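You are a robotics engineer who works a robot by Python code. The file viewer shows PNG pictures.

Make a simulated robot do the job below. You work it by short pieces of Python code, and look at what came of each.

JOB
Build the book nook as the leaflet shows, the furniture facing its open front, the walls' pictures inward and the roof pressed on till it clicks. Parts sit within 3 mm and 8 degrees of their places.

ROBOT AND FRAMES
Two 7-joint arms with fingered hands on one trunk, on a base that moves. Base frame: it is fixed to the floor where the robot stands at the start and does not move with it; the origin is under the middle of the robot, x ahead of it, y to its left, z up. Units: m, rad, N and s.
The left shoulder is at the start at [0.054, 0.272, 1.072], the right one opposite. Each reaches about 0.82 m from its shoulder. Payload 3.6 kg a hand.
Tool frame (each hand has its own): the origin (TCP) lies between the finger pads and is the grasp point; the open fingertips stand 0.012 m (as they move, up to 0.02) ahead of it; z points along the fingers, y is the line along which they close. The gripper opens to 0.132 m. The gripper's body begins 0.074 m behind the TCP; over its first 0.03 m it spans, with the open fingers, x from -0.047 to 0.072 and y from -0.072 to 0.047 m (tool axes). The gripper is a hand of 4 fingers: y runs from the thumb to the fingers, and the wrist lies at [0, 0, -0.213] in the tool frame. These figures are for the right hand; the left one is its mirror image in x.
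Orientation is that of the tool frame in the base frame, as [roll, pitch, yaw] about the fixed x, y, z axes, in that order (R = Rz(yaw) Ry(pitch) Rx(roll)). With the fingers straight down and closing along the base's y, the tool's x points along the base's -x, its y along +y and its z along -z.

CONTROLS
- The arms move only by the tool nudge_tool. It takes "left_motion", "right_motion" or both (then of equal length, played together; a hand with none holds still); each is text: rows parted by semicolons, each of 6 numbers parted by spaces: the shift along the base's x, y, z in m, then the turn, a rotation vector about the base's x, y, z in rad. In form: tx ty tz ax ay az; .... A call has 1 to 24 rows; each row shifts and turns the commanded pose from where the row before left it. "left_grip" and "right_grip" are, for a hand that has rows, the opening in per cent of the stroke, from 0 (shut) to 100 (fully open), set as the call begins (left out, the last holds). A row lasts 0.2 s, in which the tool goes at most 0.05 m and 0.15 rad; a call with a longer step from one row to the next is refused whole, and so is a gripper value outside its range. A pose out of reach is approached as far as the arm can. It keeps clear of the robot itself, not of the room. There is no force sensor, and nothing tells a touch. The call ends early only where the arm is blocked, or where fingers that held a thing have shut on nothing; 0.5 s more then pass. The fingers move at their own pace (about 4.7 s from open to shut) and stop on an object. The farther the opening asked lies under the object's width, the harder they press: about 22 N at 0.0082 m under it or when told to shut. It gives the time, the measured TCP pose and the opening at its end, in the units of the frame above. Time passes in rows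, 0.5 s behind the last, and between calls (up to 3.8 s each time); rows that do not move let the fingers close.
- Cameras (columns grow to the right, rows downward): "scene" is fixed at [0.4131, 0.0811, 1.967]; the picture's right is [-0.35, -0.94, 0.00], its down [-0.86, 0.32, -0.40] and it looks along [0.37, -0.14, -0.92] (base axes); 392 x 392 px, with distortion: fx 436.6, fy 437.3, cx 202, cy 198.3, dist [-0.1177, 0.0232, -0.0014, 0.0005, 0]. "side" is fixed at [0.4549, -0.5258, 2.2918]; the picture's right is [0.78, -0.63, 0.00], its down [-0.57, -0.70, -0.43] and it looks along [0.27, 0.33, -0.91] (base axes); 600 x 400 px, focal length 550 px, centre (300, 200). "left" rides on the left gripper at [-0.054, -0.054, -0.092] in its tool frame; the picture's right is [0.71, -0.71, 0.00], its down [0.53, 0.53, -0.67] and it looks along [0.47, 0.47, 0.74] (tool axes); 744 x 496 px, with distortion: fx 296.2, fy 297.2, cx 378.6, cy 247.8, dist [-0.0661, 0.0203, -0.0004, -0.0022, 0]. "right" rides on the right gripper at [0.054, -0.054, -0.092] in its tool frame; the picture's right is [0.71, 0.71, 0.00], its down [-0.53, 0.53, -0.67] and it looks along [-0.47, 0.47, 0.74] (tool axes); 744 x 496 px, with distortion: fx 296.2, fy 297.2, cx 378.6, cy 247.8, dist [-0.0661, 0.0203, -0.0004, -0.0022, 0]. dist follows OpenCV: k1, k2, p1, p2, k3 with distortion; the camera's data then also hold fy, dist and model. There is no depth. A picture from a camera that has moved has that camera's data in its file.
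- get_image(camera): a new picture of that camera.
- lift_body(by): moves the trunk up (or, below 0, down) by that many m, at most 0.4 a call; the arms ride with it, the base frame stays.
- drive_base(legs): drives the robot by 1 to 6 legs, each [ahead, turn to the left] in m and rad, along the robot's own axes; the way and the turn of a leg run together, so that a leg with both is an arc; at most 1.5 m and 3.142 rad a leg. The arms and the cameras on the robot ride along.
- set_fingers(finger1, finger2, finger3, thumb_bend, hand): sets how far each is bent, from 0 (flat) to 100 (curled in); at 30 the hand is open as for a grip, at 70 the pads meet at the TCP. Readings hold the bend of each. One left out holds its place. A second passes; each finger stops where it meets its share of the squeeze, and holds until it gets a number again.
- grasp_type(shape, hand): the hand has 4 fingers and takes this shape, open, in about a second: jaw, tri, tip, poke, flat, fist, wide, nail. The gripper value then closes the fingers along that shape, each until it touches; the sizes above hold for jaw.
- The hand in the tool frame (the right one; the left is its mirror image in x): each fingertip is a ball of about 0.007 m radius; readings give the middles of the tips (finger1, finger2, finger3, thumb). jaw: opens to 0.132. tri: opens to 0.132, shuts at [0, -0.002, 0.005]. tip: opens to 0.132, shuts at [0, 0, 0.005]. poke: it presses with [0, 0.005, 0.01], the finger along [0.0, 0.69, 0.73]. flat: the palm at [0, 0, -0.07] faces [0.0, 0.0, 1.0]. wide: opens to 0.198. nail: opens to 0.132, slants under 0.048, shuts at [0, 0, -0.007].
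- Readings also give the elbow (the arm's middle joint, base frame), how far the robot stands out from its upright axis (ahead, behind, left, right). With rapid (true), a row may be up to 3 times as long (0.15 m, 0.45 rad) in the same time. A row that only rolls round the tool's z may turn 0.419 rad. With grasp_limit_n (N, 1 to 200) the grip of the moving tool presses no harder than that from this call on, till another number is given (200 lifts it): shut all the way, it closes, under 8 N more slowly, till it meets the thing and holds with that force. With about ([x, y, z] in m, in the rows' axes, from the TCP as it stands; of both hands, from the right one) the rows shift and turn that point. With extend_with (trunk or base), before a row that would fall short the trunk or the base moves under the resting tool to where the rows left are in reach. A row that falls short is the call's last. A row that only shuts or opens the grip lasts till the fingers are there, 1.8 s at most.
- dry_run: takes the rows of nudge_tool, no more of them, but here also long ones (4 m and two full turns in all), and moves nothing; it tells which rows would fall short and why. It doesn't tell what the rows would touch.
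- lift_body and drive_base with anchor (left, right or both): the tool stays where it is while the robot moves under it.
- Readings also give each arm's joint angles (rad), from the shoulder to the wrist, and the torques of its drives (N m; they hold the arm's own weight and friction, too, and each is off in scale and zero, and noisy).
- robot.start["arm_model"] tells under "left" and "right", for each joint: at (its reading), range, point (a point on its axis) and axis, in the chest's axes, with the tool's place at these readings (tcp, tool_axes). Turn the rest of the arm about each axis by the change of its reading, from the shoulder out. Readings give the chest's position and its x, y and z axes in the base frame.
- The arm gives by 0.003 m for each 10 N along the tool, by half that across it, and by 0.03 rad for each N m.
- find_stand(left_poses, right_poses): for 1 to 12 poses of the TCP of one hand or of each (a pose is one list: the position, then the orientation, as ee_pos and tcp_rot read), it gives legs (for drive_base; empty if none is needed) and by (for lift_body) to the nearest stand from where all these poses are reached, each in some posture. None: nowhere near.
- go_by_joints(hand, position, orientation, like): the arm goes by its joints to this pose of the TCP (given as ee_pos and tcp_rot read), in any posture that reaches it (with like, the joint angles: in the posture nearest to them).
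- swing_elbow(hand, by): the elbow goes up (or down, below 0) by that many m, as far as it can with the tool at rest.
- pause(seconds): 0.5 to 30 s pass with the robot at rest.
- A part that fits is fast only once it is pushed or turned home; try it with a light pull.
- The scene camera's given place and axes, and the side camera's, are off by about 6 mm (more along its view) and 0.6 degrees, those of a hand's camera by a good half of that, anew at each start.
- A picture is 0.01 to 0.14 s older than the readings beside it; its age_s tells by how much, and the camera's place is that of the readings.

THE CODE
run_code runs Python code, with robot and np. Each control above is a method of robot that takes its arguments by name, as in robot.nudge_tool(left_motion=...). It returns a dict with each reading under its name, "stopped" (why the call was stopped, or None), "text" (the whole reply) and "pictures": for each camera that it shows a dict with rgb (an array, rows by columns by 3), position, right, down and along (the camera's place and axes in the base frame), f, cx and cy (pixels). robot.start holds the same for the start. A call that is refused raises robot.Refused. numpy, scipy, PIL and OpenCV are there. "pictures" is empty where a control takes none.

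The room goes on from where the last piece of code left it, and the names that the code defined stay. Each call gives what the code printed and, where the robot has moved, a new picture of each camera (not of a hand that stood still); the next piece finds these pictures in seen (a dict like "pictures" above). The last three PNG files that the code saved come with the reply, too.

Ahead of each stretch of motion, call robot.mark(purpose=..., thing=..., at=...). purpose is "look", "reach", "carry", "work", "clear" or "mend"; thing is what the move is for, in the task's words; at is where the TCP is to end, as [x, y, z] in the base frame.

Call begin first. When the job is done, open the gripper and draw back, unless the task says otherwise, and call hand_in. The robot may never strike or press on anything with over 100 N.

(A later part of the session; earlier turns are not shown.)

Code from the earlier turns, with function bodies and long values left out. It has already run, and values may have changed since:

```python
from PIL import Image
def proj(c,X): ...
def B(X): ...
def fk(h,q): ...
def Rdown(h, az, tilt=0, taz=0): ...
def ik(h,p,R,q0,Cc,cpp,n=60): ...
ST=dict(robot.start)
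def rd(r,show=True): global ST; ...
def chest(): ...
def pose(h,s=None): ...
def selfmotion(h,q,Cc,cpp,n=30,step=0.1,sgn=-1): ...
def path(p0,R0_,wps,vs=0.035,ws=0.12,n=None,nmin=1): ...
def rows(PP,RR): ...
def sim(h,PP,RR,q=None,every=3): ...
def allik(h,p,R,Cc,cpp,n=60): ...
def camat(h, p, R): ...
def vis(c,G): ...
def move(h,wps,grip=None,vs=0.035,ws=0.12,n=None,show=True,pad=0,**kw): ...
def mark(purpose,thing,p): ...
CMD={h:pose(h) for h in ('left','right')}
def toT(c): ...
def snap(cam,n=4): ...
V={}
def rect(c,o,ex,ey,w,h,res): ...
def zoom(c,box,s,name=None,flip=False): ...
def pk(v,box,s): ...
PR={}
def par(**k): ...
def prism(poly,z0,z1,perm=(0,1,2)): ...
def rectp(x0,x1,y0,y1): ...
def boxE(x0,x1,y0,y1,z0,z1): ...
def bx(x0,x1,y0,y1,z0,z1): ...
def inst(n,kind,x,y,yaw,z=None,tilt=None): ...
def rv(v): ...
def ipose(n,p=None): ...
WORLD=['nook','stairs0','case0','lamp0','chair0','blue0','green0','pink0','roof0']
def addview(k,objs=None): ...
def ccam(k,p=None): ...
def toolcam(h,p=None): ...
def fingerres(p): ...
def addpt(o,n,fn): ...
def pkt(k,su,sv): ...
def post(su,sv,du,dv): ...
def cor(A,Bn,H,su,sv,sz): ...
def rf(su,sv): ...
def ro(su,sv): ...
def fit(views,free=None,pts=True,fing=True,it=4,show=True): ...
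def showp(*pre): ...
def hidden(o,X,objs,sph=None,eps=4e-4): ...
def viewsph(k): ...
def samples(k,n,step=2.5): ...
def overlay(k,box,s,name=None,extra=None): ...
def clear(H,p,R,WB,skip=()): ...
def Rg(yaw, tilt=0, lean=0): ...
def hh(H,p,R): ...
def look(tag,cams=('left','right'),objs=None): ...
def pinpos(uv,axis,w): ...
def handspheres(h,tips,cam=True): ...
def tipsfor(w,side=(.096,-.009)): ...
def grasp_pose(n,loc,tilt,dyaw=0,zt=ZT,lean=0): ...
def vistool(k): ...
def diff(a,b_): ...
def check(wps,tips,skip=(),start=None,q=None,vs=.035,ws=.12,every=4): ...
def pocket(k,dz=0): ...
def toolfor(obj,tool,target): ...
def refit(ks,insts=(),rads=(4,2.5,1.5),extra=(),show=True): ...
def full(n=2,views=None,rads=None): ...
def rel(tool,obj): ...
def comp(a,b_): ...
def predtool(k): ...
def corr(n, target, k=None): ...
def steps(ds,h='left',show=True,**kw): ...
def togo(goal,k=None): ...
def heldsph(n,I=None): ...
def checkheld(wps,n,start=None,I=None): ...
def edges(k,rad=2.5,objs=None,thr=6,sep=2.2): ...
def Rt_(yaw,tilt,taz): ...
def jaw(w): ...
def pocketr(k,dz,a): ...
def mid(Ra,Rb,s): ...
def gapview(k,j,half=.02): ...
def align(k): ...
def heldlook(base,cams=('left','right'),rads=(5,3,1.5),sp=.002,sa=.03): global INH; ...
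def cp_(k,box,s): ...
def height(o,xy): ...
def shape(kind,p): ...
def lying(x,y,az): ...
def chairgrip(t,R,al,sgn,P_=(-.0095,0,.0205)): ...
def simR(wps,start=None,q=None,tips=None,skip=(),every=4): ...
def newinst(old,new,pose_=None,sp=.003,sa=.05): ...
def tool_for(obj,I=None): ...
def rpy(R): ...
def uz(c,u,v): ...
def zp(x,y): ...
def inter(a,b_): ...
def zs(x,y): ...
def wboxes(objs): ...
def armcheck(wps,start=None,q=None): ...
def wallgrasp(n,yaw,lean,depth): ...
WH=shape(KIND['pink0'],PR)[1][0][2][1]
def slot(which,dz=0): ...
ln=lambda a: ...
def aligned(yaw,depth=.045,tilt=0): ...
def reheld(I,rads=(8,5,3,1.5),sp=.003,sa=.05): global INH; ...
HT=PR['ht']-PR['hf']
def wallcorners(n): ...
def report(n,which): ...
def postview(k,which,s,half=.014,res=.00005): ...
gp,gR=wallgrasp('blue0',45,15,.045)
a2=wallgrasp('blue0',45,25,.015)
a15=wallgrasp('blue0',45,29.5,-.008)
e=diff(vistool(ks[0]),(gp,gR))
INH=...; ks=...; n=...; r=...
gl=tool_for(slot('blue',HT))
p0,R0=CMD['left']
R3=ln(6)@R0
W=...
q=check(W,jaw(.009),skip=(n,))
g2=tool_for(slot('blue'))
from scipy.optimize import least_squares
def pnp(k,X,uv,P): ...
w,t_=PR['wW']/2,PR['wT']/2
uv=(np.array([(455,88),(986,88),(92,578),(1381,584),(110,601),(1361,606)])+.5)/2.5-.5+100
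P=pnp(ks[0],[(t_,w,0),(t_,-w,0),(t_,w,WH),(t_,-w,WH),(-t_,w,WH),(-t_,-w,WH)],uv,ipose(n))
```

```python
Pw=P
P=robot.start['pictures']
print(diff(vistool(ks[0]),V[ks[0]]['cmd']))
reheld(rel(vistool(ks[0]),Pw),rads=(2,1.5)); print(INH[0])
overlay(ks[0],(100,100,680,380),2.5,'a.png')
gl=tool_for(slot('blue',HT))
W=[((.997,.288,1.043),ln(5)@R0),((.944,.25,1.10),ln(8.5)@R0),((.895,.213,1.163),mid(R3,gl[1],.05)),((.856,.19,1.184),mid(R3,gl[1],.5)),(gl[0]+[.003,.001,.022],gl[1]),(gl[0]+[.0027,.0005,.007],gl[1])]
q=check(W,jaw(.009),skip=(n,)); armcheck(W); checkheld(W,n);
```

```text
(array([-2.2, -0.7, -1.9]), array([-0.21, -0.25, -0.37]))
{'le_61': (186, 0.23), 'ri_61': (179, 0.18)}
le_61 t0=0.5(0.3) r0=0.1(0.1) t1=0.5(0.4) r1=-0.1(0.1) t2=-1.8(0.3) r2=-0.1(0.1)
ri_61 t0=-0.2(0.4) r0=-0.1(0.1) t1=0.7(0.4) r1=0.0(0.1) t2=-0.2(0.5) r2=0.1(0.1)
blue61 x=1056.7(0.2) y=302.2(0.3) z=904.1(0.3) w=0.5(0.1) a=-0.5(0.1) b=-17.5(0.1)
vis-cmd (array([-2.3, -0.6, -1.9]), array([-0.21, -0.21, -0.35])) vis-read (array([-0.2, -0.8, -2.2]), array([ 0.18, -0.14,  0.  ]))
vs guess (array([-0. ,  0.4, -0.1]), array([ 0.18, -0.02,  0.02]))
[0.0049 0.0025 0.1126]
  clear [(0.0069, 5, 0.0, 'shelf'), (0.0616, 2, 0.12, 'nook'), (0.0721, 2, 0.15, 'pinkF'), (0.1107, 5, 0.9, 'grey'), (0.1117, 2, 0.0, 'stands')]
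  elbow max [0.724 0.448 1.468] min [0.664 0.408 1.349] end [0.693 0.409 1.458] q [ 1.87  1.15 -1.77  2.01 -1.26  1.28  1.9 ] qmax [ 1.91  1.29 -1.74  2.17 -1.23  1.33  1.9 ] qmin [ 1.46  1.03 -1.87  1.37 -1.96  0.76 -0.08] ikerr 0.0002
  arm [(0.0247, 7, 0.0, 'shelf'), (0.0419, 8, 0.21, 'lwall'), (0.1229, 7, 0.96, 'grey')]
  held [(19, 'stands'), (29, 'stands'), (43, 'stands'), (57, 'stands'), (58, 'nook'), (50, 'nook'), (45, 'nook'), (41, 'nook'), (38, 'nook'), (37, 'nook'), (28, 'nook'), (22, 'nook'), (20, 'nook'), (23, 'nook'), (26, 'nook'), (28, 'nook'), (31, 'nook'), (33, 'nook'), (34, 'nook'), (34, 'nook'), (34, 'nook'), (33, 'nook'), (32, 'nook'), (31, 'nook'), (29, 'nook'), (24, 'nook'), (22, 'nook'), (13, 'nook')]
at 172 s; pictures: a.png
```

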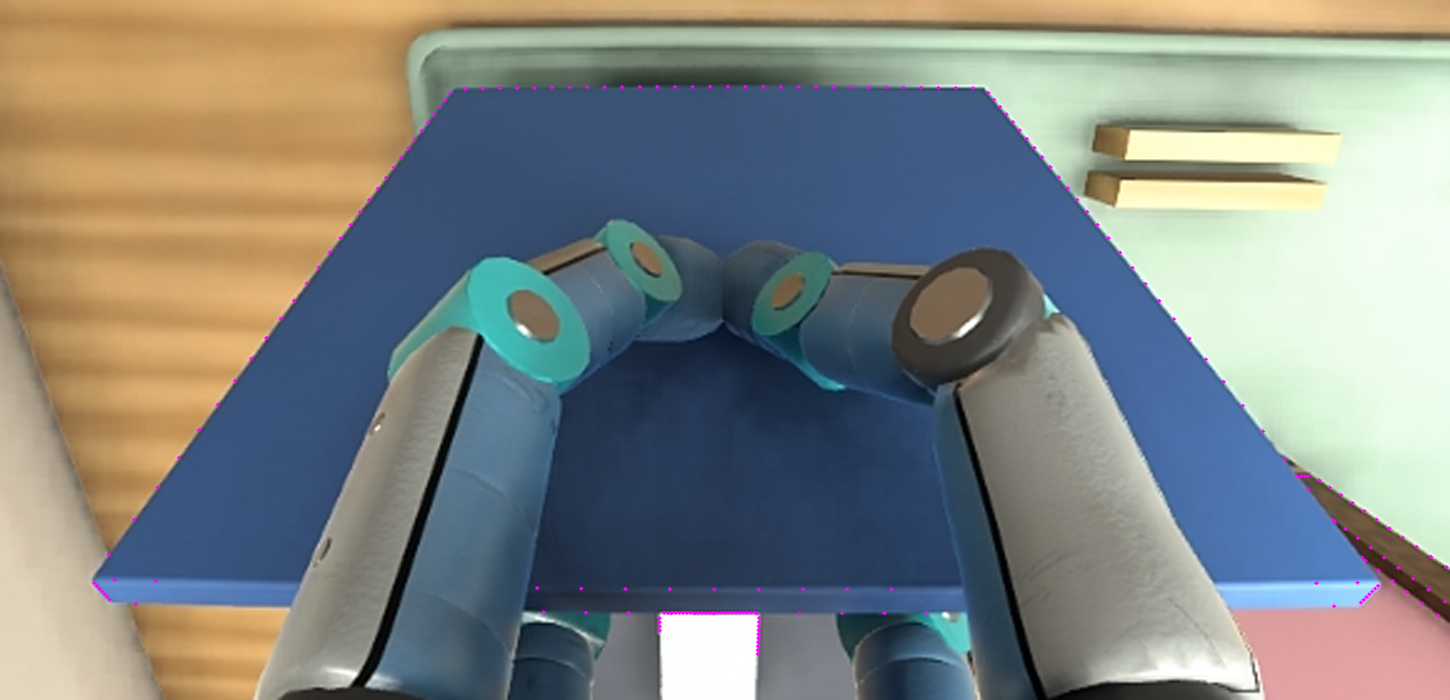

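```python
r=move('left',W,vs=.026,ws=.11)
ks,n=heldlook('blue',rads=(4,3,1.5),sa=.05); report(n,'blue')
overlay(ks[0],(100,40,680,380),2.5,'a.png'); overlay(ks[1],(330,170,530,330),6,'b.png')
Image.fromarray(np.hstack([postview(ks[0],'blue',1),postview(ks[0],'blue',-1)])).save('c.png')
```

```text
t 177.1 stopped None
  left [0.8356 0.1809 1.1634] y [-0.711 -0.703 -0.019] z [-0.006  0.032 -0.999] w 0.007 [70.0, 68.0, 68.0, 68.0] el [0.69  0.413 1.457] q [1.854, 1.166, -1.737, 2.028, -1.267, 1.293, 1.906]
  right [ 0.8296 -0.2     1.1019] y [-0.692  0.634  0.344] z [ 0.254  0.661 -0.706] w 0.1313 [29.0, 30.0, 30.0, 31.0] el [ 0.595 -0.448  1.056] q [0.356, 0.419, -0.119, 2.218, -2.046, 1.689, 1.707]
  err mm [-2.5  0.   0.9] deg [-0.07 -0.09 -0.26]
{'le_62': (470, 0.18), 'ri_62': (209, 0.13)}
le_62 t0=-1.3(0.2) r0=0.1(0.0) t1=1.3(0.2) r1=0.0(0.0) t2=0.2(0.2) r2=-0.0(0.0)
ri_62 t0=-0.3(0.5) r0=-0.0(0.1) t1=0.9(0.3) r1=-0.0(0.1) t2=-0.3(0.5) r2=0.1(0.1)
blue62 x=834.7(0.1) y=179.7(0.1) z=1049.0(0.2) w=89.9(0.1) a=0.1(0.1) b=0.9(0.1)
vis-cmd (array([-2.4,  0.1, -0.8]), array([-0.03, -0.05, -0.29])) vis-read (array([ 0.1,  0.1, -1.7]), array([ 0.04,  0.04, -0.03]))
in-hand change (array([-1.5,  1.2, -0. ]), array([-0.62, -0.74,  0.23]))
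corners (normal,along,z) mm [array([0.16, 1.56, 5.06]), array([1.41, 1.53, 7.42])] pose (array([-1.6,  0.8,  6.2]), array([ 0.06,  0.92, -0.49]))
at 177 s; pictures: scene, left, side, a.png, b.png, c.png
```

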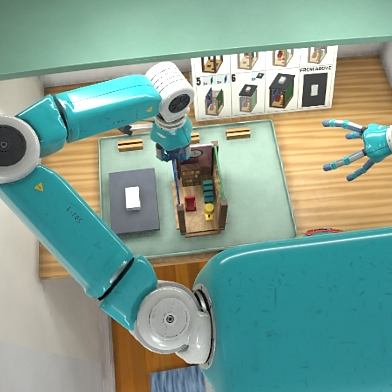

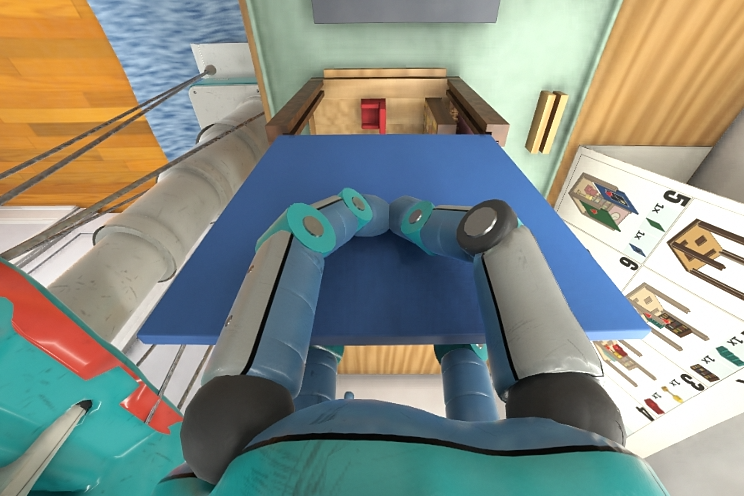

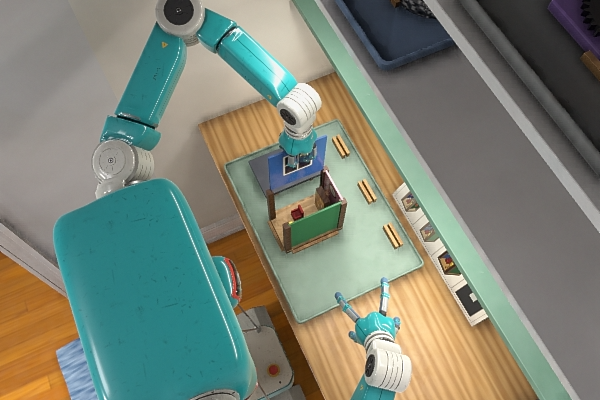

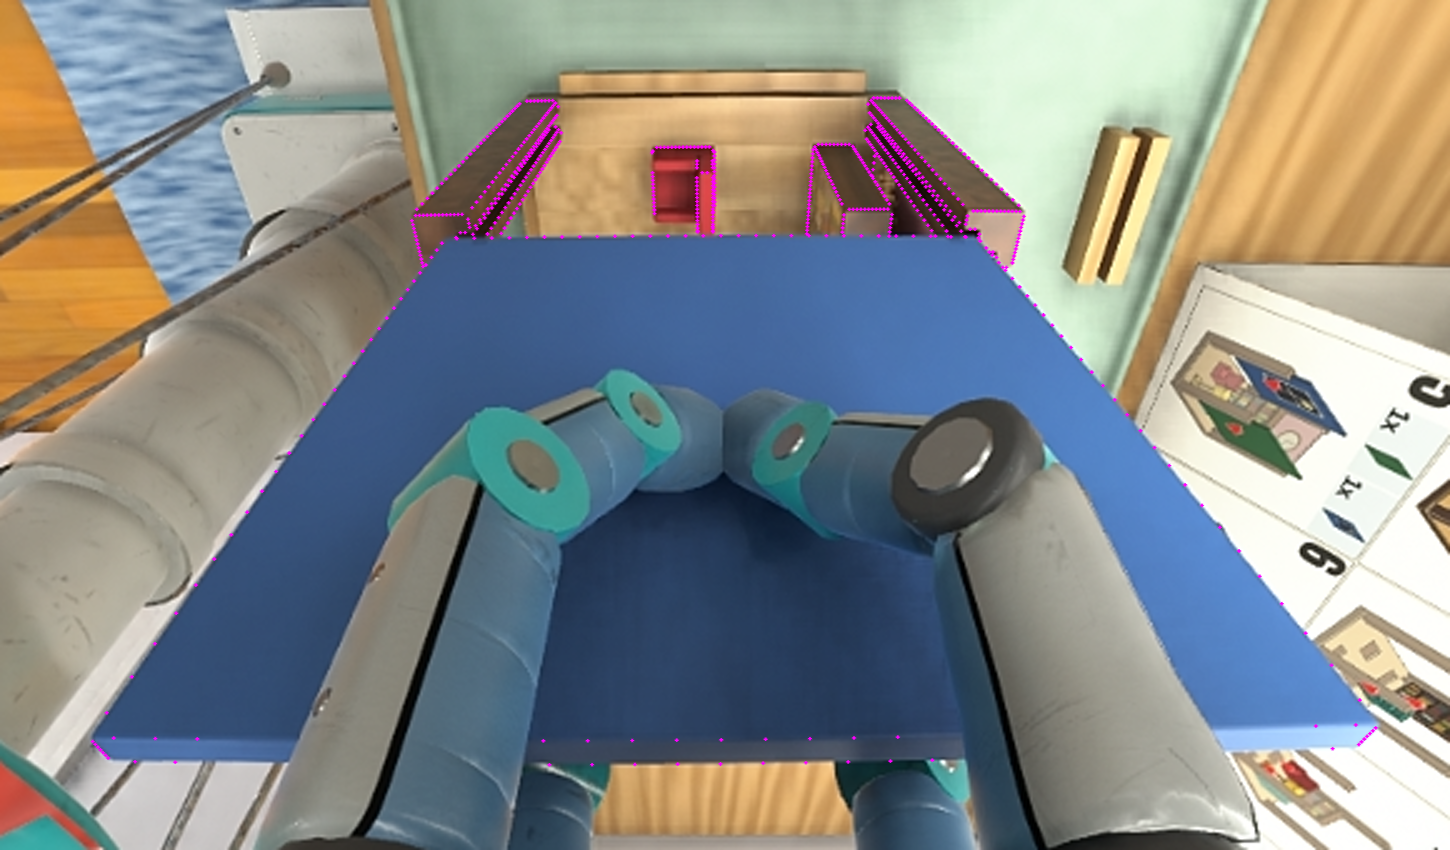

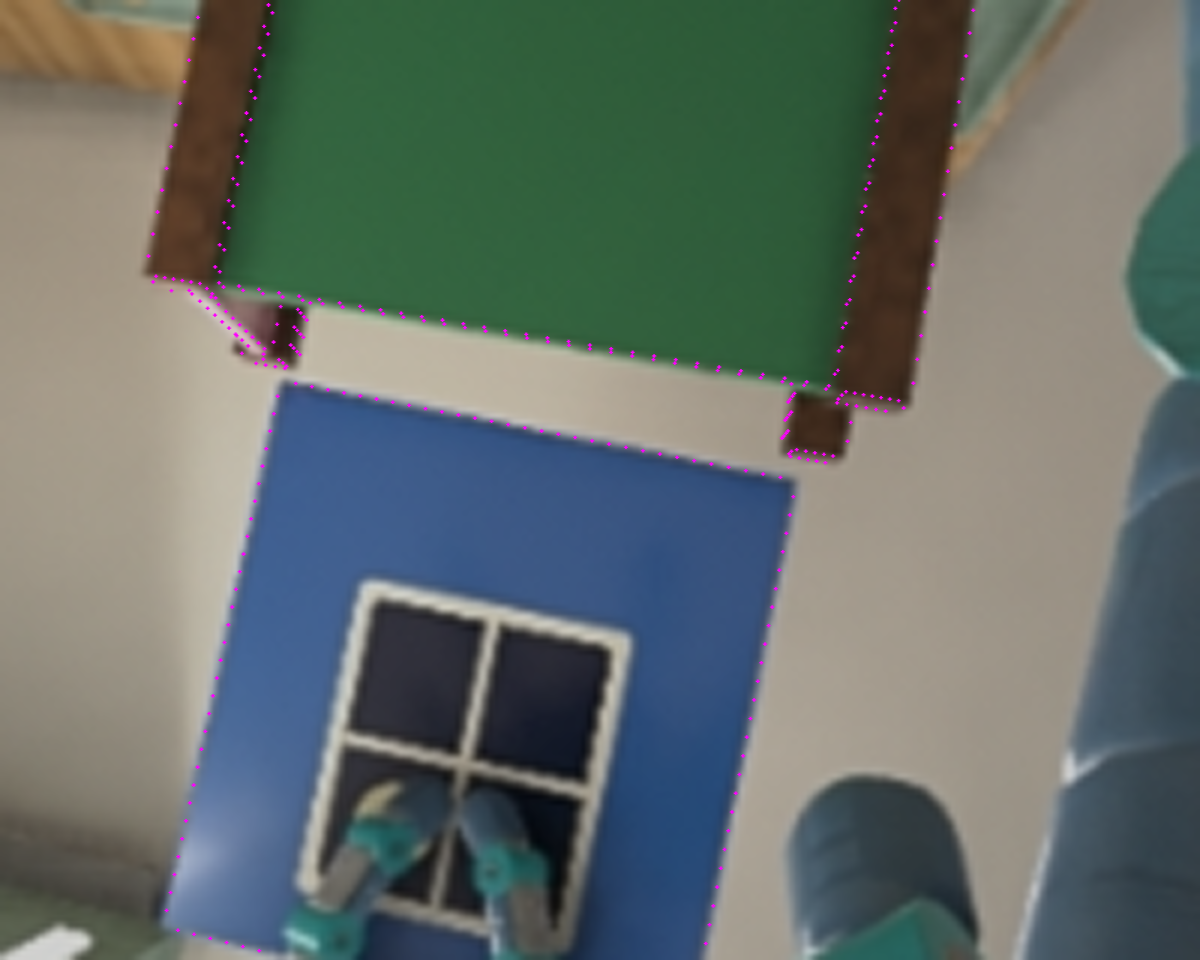

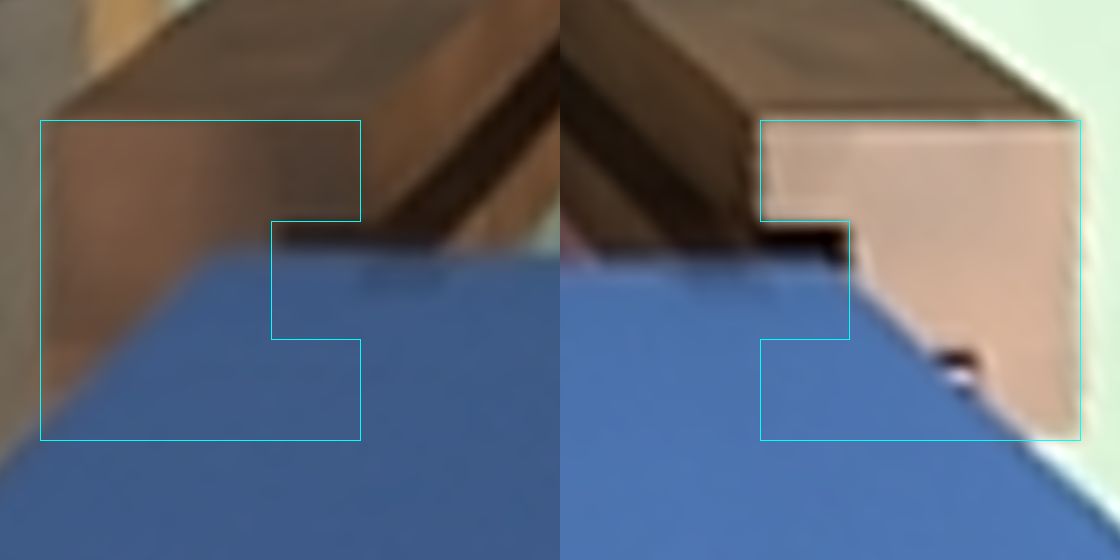

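```python
g=togo(toolfor(ipose(n),vistool(ks[0]),slot('blue',HT+.0019)),ks[0]); g=(g[0]+[0,.00015,0],rv(np.radians([0,.1,-.1]))@g[1]); print(diff(g,CMD['left']))
r=move('left',[g],n=3,show=False)
ks,n=heldlook('blue',rads=(3,2,1.5),sp=.001,sa=.01); report(n,'blue')
Image.fromarray(np.hstack([postview(ks[0],'blue',1),postview(ks[0],'blue',-1)])).save('c.png')
```

```text
(array([-0.3, -0.5, -4.3]), array([-0.06, -0.82,  0.39]))
  err mm [-1.7 -1.  -0.2] deg [-0.05  0.29 -0.08]
{'le_63': (470, 0.21), 'ri_63': (207, 0.16)}
le_63 t0=-1.3(0.2) r0=0.1(0.0) t1=-0.1(0.2) r1=0.1(0.0) t2=-1.1(0.2) r2=-0.1(0.0)
ri_63 t0=-0.2(0.5) r0=-0.0(0.1) t1=0.6(0.3) r1=-0.1(0.1) t2=-0.2(0.5) r2=0.1(0.1)
blue63 x=835.5(0.1) y=179.3(0.1) z=1045.2(0.2) w=90.5(0.1) a=-0.1(0.1) b=0.3(0.1)
vis-cmd (array([-2.5,  0.3, -0.3]), array([-0.02,  0.21, -0.13])) vis-read (array([-0.7,  1.3, -0.1]), array([ 0.03, -0.08, -0.05]))
in-hand change (array([-0. , -0. , -0.1]), array([ 0.01,  0.11, -0.01]))
corners (normal,along,z) mm [array([0.5 , 0.76, 2.1 ]), array([0.33, 0.76, 2.78])] pose (array([-0.8,  0.4,  2.4]), array([-0.07,  0.27,  0.06]))
at 178 s; pictures: scene, left, side, c.png
```

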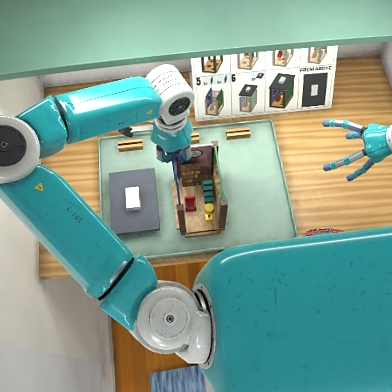

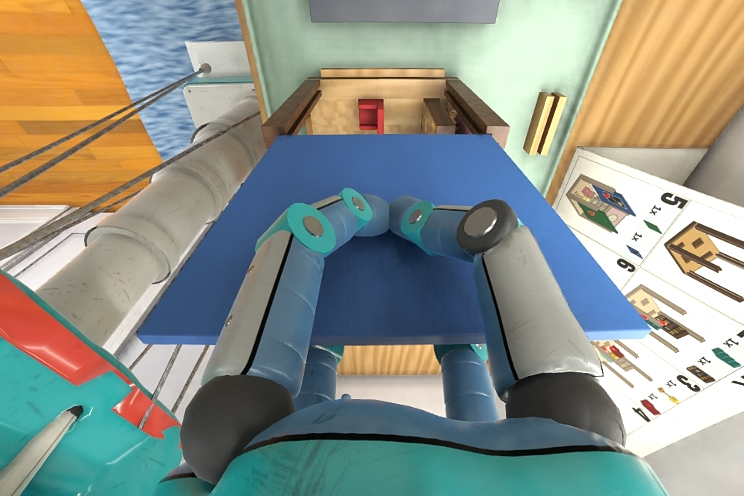

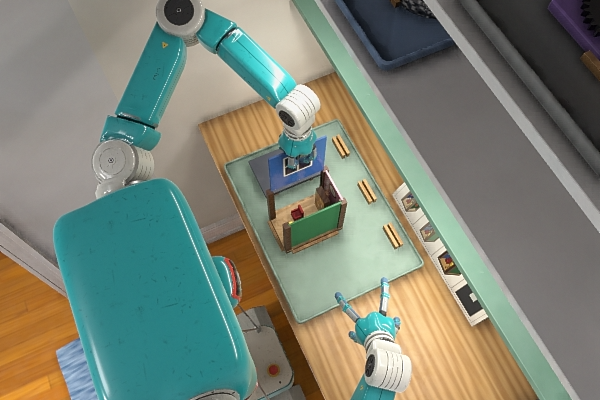

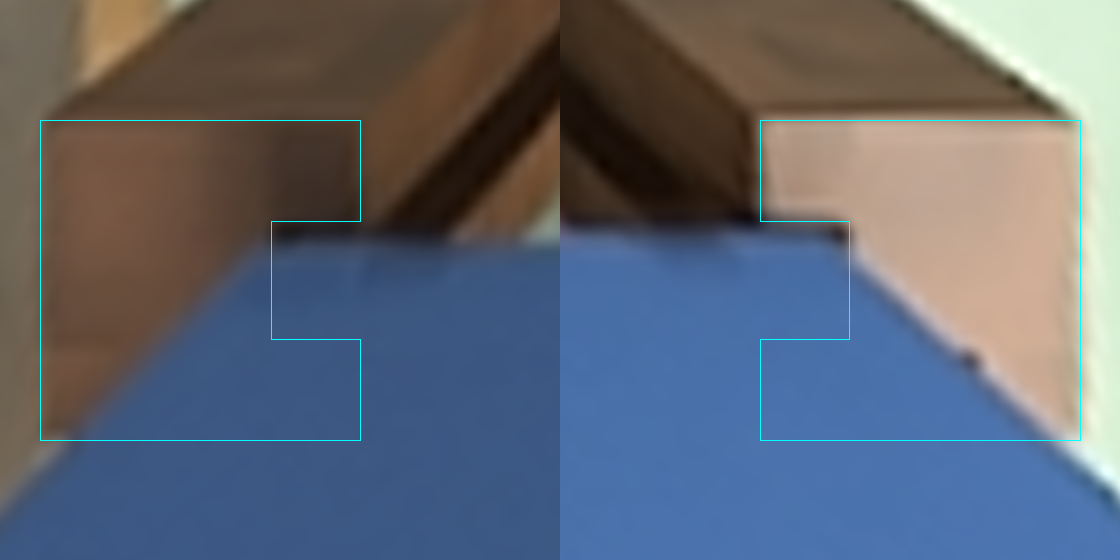

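```python
r=steps([[.0003,-.0003,-.0006],[.0003,-.0002,-.0006]])
ks,n=heldlook('blue',rads=(3,2,1.5),sp=.001,sa=.01); report(n,'blue')
Image.fromarray(np.hstack([postview(ks[0],'blue',1),postview(ks[0],'blue',-1)])).save('c.png')
```

```text
t 179.1 None [0.835  0.1792 1.1576] err (array([-3.4, -0.7,  0.7]), array([-0.29,  0.21,  0.03])) w 0.0075 [70.0, 68.0, 68.0, 68.0] tq [11.53, 0.6, 6.04, -1.91, 0.05, 0.06, 0.11]
{'le_64': (478, 0.2), 'ri_64': (207, 0.14)}
le_64 t0=-1.0(0.2) r0=0.0(0.0) t1=0.8(0.2) r1=0.1(0.0) t2=-0.1(0.2) r2=-0.1(0.0)
ri_64 t0=-0.3(0.5) r0=-0.0(0.1) t1=0.7(0.3) r1=-0.1(0.1) t2=-0.3(0.5) r2=0.1(0.1)
blue64 x=835.3(0.1) y=178.3(0.1) z=1044.3(0.2) w=90.5(0.1) a=-0.2(0.1) b=0.3(0.1)
vis-cmd (array([-3.3, -0.1, -0.2]), array([-0.04,  0.18, -0.15])) vis-read (array([ 0.1,  0.6, -0.9]), array([ 0.25, -0.03, -0.18]))
in-hand change (array([ 0. ,  0.2, -0.2]), array([-0.12, -0.01, -0.03]))
corners (normal,along,z) mm [array([-0.51,  1.02,  1.14]), array([-0.72,  1.01,  1.97])] pose (array([-1. , -0.6,  1.6]), array([-0.17,  0.33,  0.08]))
at 179 s; pictures: scene, side, c.png
```

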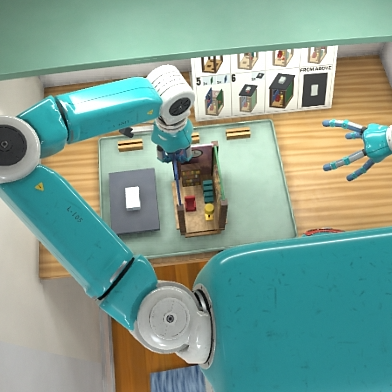

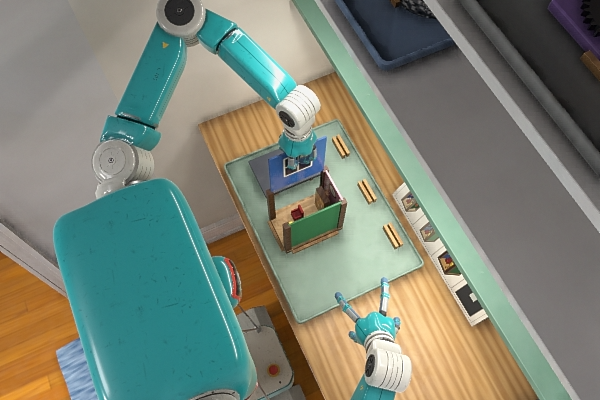

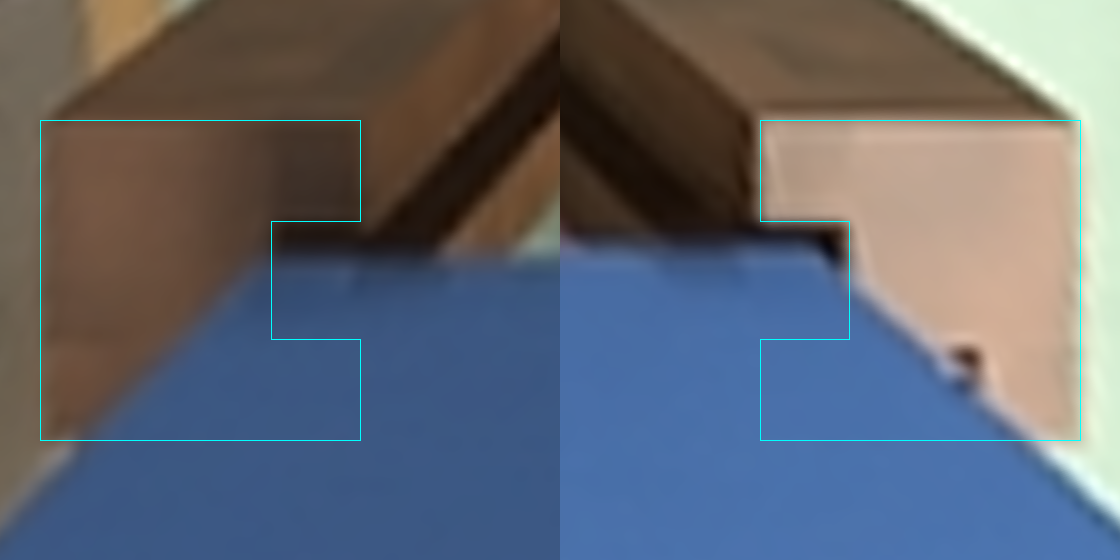

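```python
r=steps([[.0005,.0003,-.0006]])
ks,n=heldlook('blue',rads=(3,2,1.5),sp=.001,sa=.01); report(n,'blue')
Image.fromarray(np.hstack([postview(ks[0],'blue',1),postview(ks[0],'blue',-1)])).save('c.png')
```

```text
t 179.8 None [0.835  0.1793 1.1576] err (array([-3.9, -0.9,  1.3]), array([-0.13,  0.29, -0.14])) w 0.0075 [70.0, 68.0, 68.0, 68.0] tq [12.07, 0.97, 5.73, -2.18, 0.1, 0.1, 0.08]
{'le_65': (476, 0.19), 'ri_65': (207, 0.15)}
le_65 t0=-1.0(0.2) r0=0.0(0.0) t1=0.8(0.2) r1=0.1(0.0) t2=-0.1(0.2) r2=-0.1(0.0)
ri_65 t0=-0.3(0.5) r0=-0.0(0.1) t1=0.7(0.3) r1=-0.1(0.1) t2=-0.2(0.5) r2=0.1(0.1)
blue65 x=835.1(0.1) y=178.3(0.1) z=1044.3(0.2) w=90.5(0.1) a=-0.2(0.1) b=0.3(0.1)
vis-cmd (array([-3.9, -0.3,  0.4]), array([-0.05,  0.19, -0.15])) vis-read (array([ 0.1,  0.6, -0.9]), array([ 0.08, -0.1 , -0.01]))
in-hand change (array([-0.,  0.,  0.]), array([-0.01,  0.  ,  0.01]))
corners (normal,along,z) mm [array([-0.51,  1.18,  1.09]), array([-0.67,  1.17,  1.96])] pose (array([-1.2, -0.6,  1.5]), array([-0.18,  0.34,  0.07]))
at 180 s; pictures: scene, side, c.png
```

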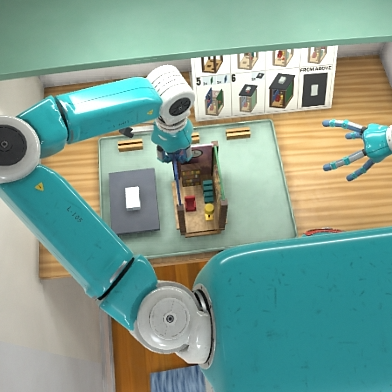

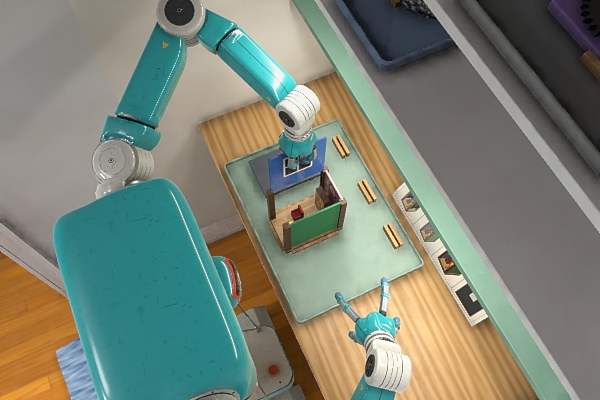

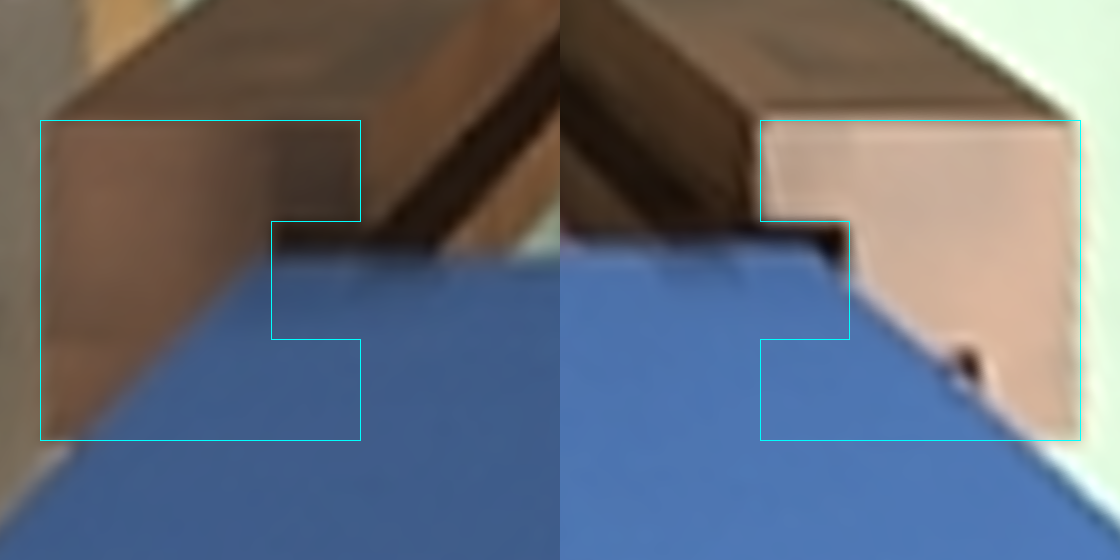

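```python
r=steps([[.0001,.0001,-.001],[0,0,-.001],[0,0,-.001],[0,0,-.001]])
ks,n=heldlook('blue',rads=(3,2,1.5),sp=.001,sa=.01); report(n,'blue')
Image.fromarray(np.hstack([postview(ks[0],'blue',1),postview(ks[0],'blue',-1)])).save('c.png')
```

```text
t 181.1 None [0.8355 0.1798 1.1531] err (array([-3.5, -0.5,  0.8]), array([-0.13,  0.29, -0.14])) w 0.0075 [70.0, 68.0, 68.0, 68.0] tq [12.02, 0.71, 5.98, -1.99, 0.11, 0.14, 0.08]
{'le_66': (474, 0.21), 'ri_66': (204, 0.14)}
le_66 t0=-0.4(0.2) r0=0.2(0.0) t1=1.7(0.2) r1=-0.0(0.0) t2=0.1(0.2) r2=-0.1(0.0)
ri_66 t0=-0.3(0.5) r0=-0.0(0.1) t1=0.8(0.3) r1=-0.1(0.1) t2=-0.3(0.5) r2=0.1(0.1)
blue66 x=835.7(0.1) y=178.8(0.1) z=1040.1(0.2) w=90.5(0.1) a=-0.2(0.1) b=0.4(0.1)
vis-cmd (array([-3.3, -0. ,  0.1]), array([-0.04,  0.21, -0.18])) vis-read (array([ 0.2,  0.5, -0.6]), array([ 0.09, -0.08, -0.04]))
in-hand change (array([-0., -0., -0.]), array([-0.  ,  0.01,  0.  ]))
corners (normal,along,z) mm [array([-0.1 ,  0.56, -3.08]), array([-0.18,  0.56, -2.18])] pose (array([-0.6, -0.1, -2.6]), array([-0.18,  0.35,  0.03]))
at 181 s; pictures: scene, left, side, c.png
```

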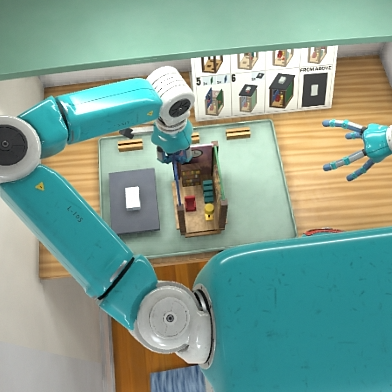

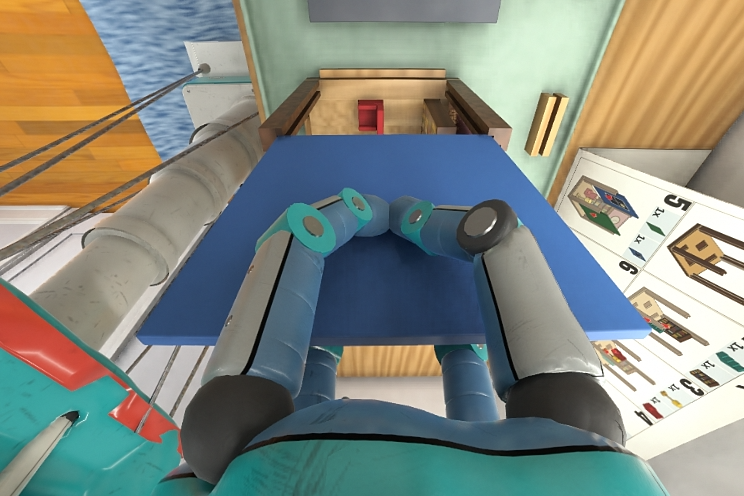

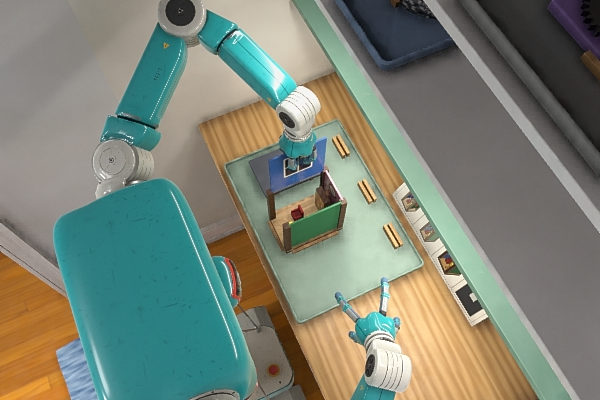

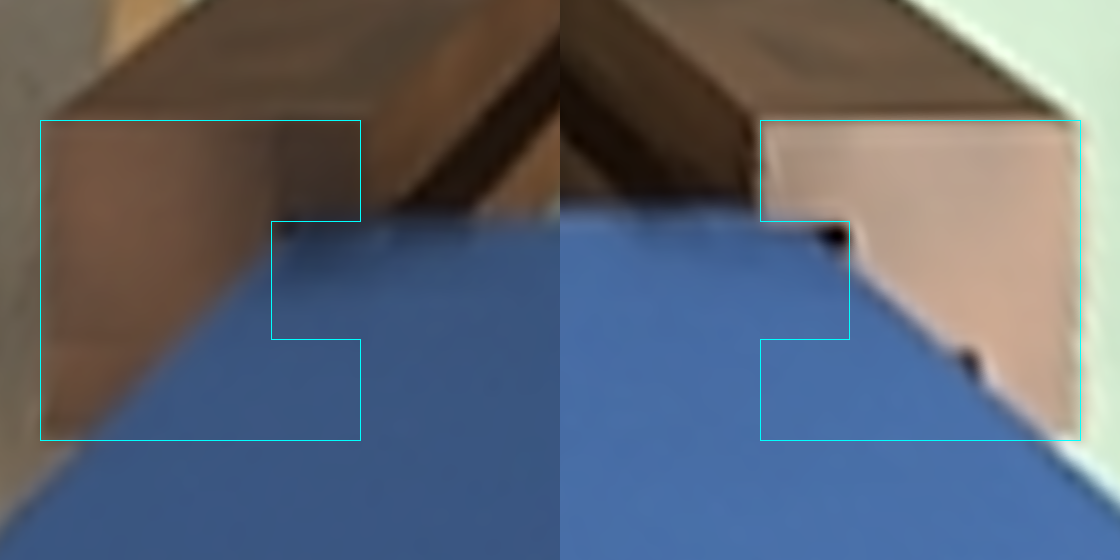

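```python
p0,R0=CMD['left']; Rn=rv(np.radians([.1,-.25,0]))@R0
ds=np.array([5,9]+[13.2]*9+[10,7,4.5,3])*1e-3; print(ds.sum())
zz=np.r_[0,np.cumsum(ds)]; ff=np.clip(zz/.025,0,1)
PP=p0+np.outer(ff,[.0003,-.0001,0])-np.outer(zz,[0,0,1]); RR=[mid(R0,Rn,s) for s in ff]
r=rd(robot.nudge_tool(left_motion=';'.join(rows(PP,RR)))); CMD['left']=(PP[-1],RR[-1]) if not r['stopped'] else pose('left')
ks,n=heldlook('blue',rads=(3,2,1.5),sp=.001,sa=.02); print(diff(ipose(n),slot('blue')),ST['left_joint torques'])
overlay(ks[0],(0,0,744,496),2,'a.png')
zoom(V['le_47'],(195,0,355,110),9,'b.png'); zoom(V['le_gw1'],(560,10,744,140),8,'c.png');
```

```text
0.15730000000000002
t 184.6 stopped None
  left [0.8363 0.1814 0.9973] y [-0.703 -0.71  -0.035] z [ 0.012  0.037 -0.999] w 0.0074 [70.0, 68.0, 68.0, 68.0] el [0.735 0.393 1.374] q [1.571, 0.981, -1.902, 1.972, -1.644, 1.007, 2.079]
  right [ 0.8296 -0.2001  1.1018] y [-0.692  0.634  0.344] z [ 0.254  0.661 -0.706] w 0.1313 [29.0, 30.0, 30.0, 31.0] el [ 0.595 -0.448  1.056] q [0.354, 0.419, -0.12, 2.218, -2.047, 1.689, 1.705]
{'le_67': (398, 0.14), 'ri_67': (101, 0.13)}
le_67 t0=-2.4(0.1) r0=0.1(0.0) t1=1.1(0.0) r1=0.0(0.0) t2=0.1(0.0) r2=-0.0(0.0)
ri_67 t0=-0.3(0.5) r0=-0.0(0.1) t1=0.4(0.4) r1=-0.0(0.1) t2=-0.3(0.5) r2=0.1(0.1)
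blue67 x=836.2(0.2) y=179.6(0.1) z=884.1(0.1) w=90.5(0.2) a=-0.0(0.1) b=-0.0(0.2)
vis-cmd (array([-4.2,  0.6,  1.3]), array([ 0.17, -0.09, -0.13])) vis-read (array([-1.1, -0.6, -1. ]), array([ 0.03, -0.02, -0.04]))
in-hand change (array([ 0.1,  0.2, -0.1]), array([-0.24, -0.03,  0.02]))
(array([-0.1,  0.7,  1. ]), array([-0.02, -0.01,  0.07])) [11.36, 1.34, 4.97, -1.01, 0.13, 0.09, 0.04]
at 185 s; pictures: scene, left, side, a.png, b.png, c.png
```

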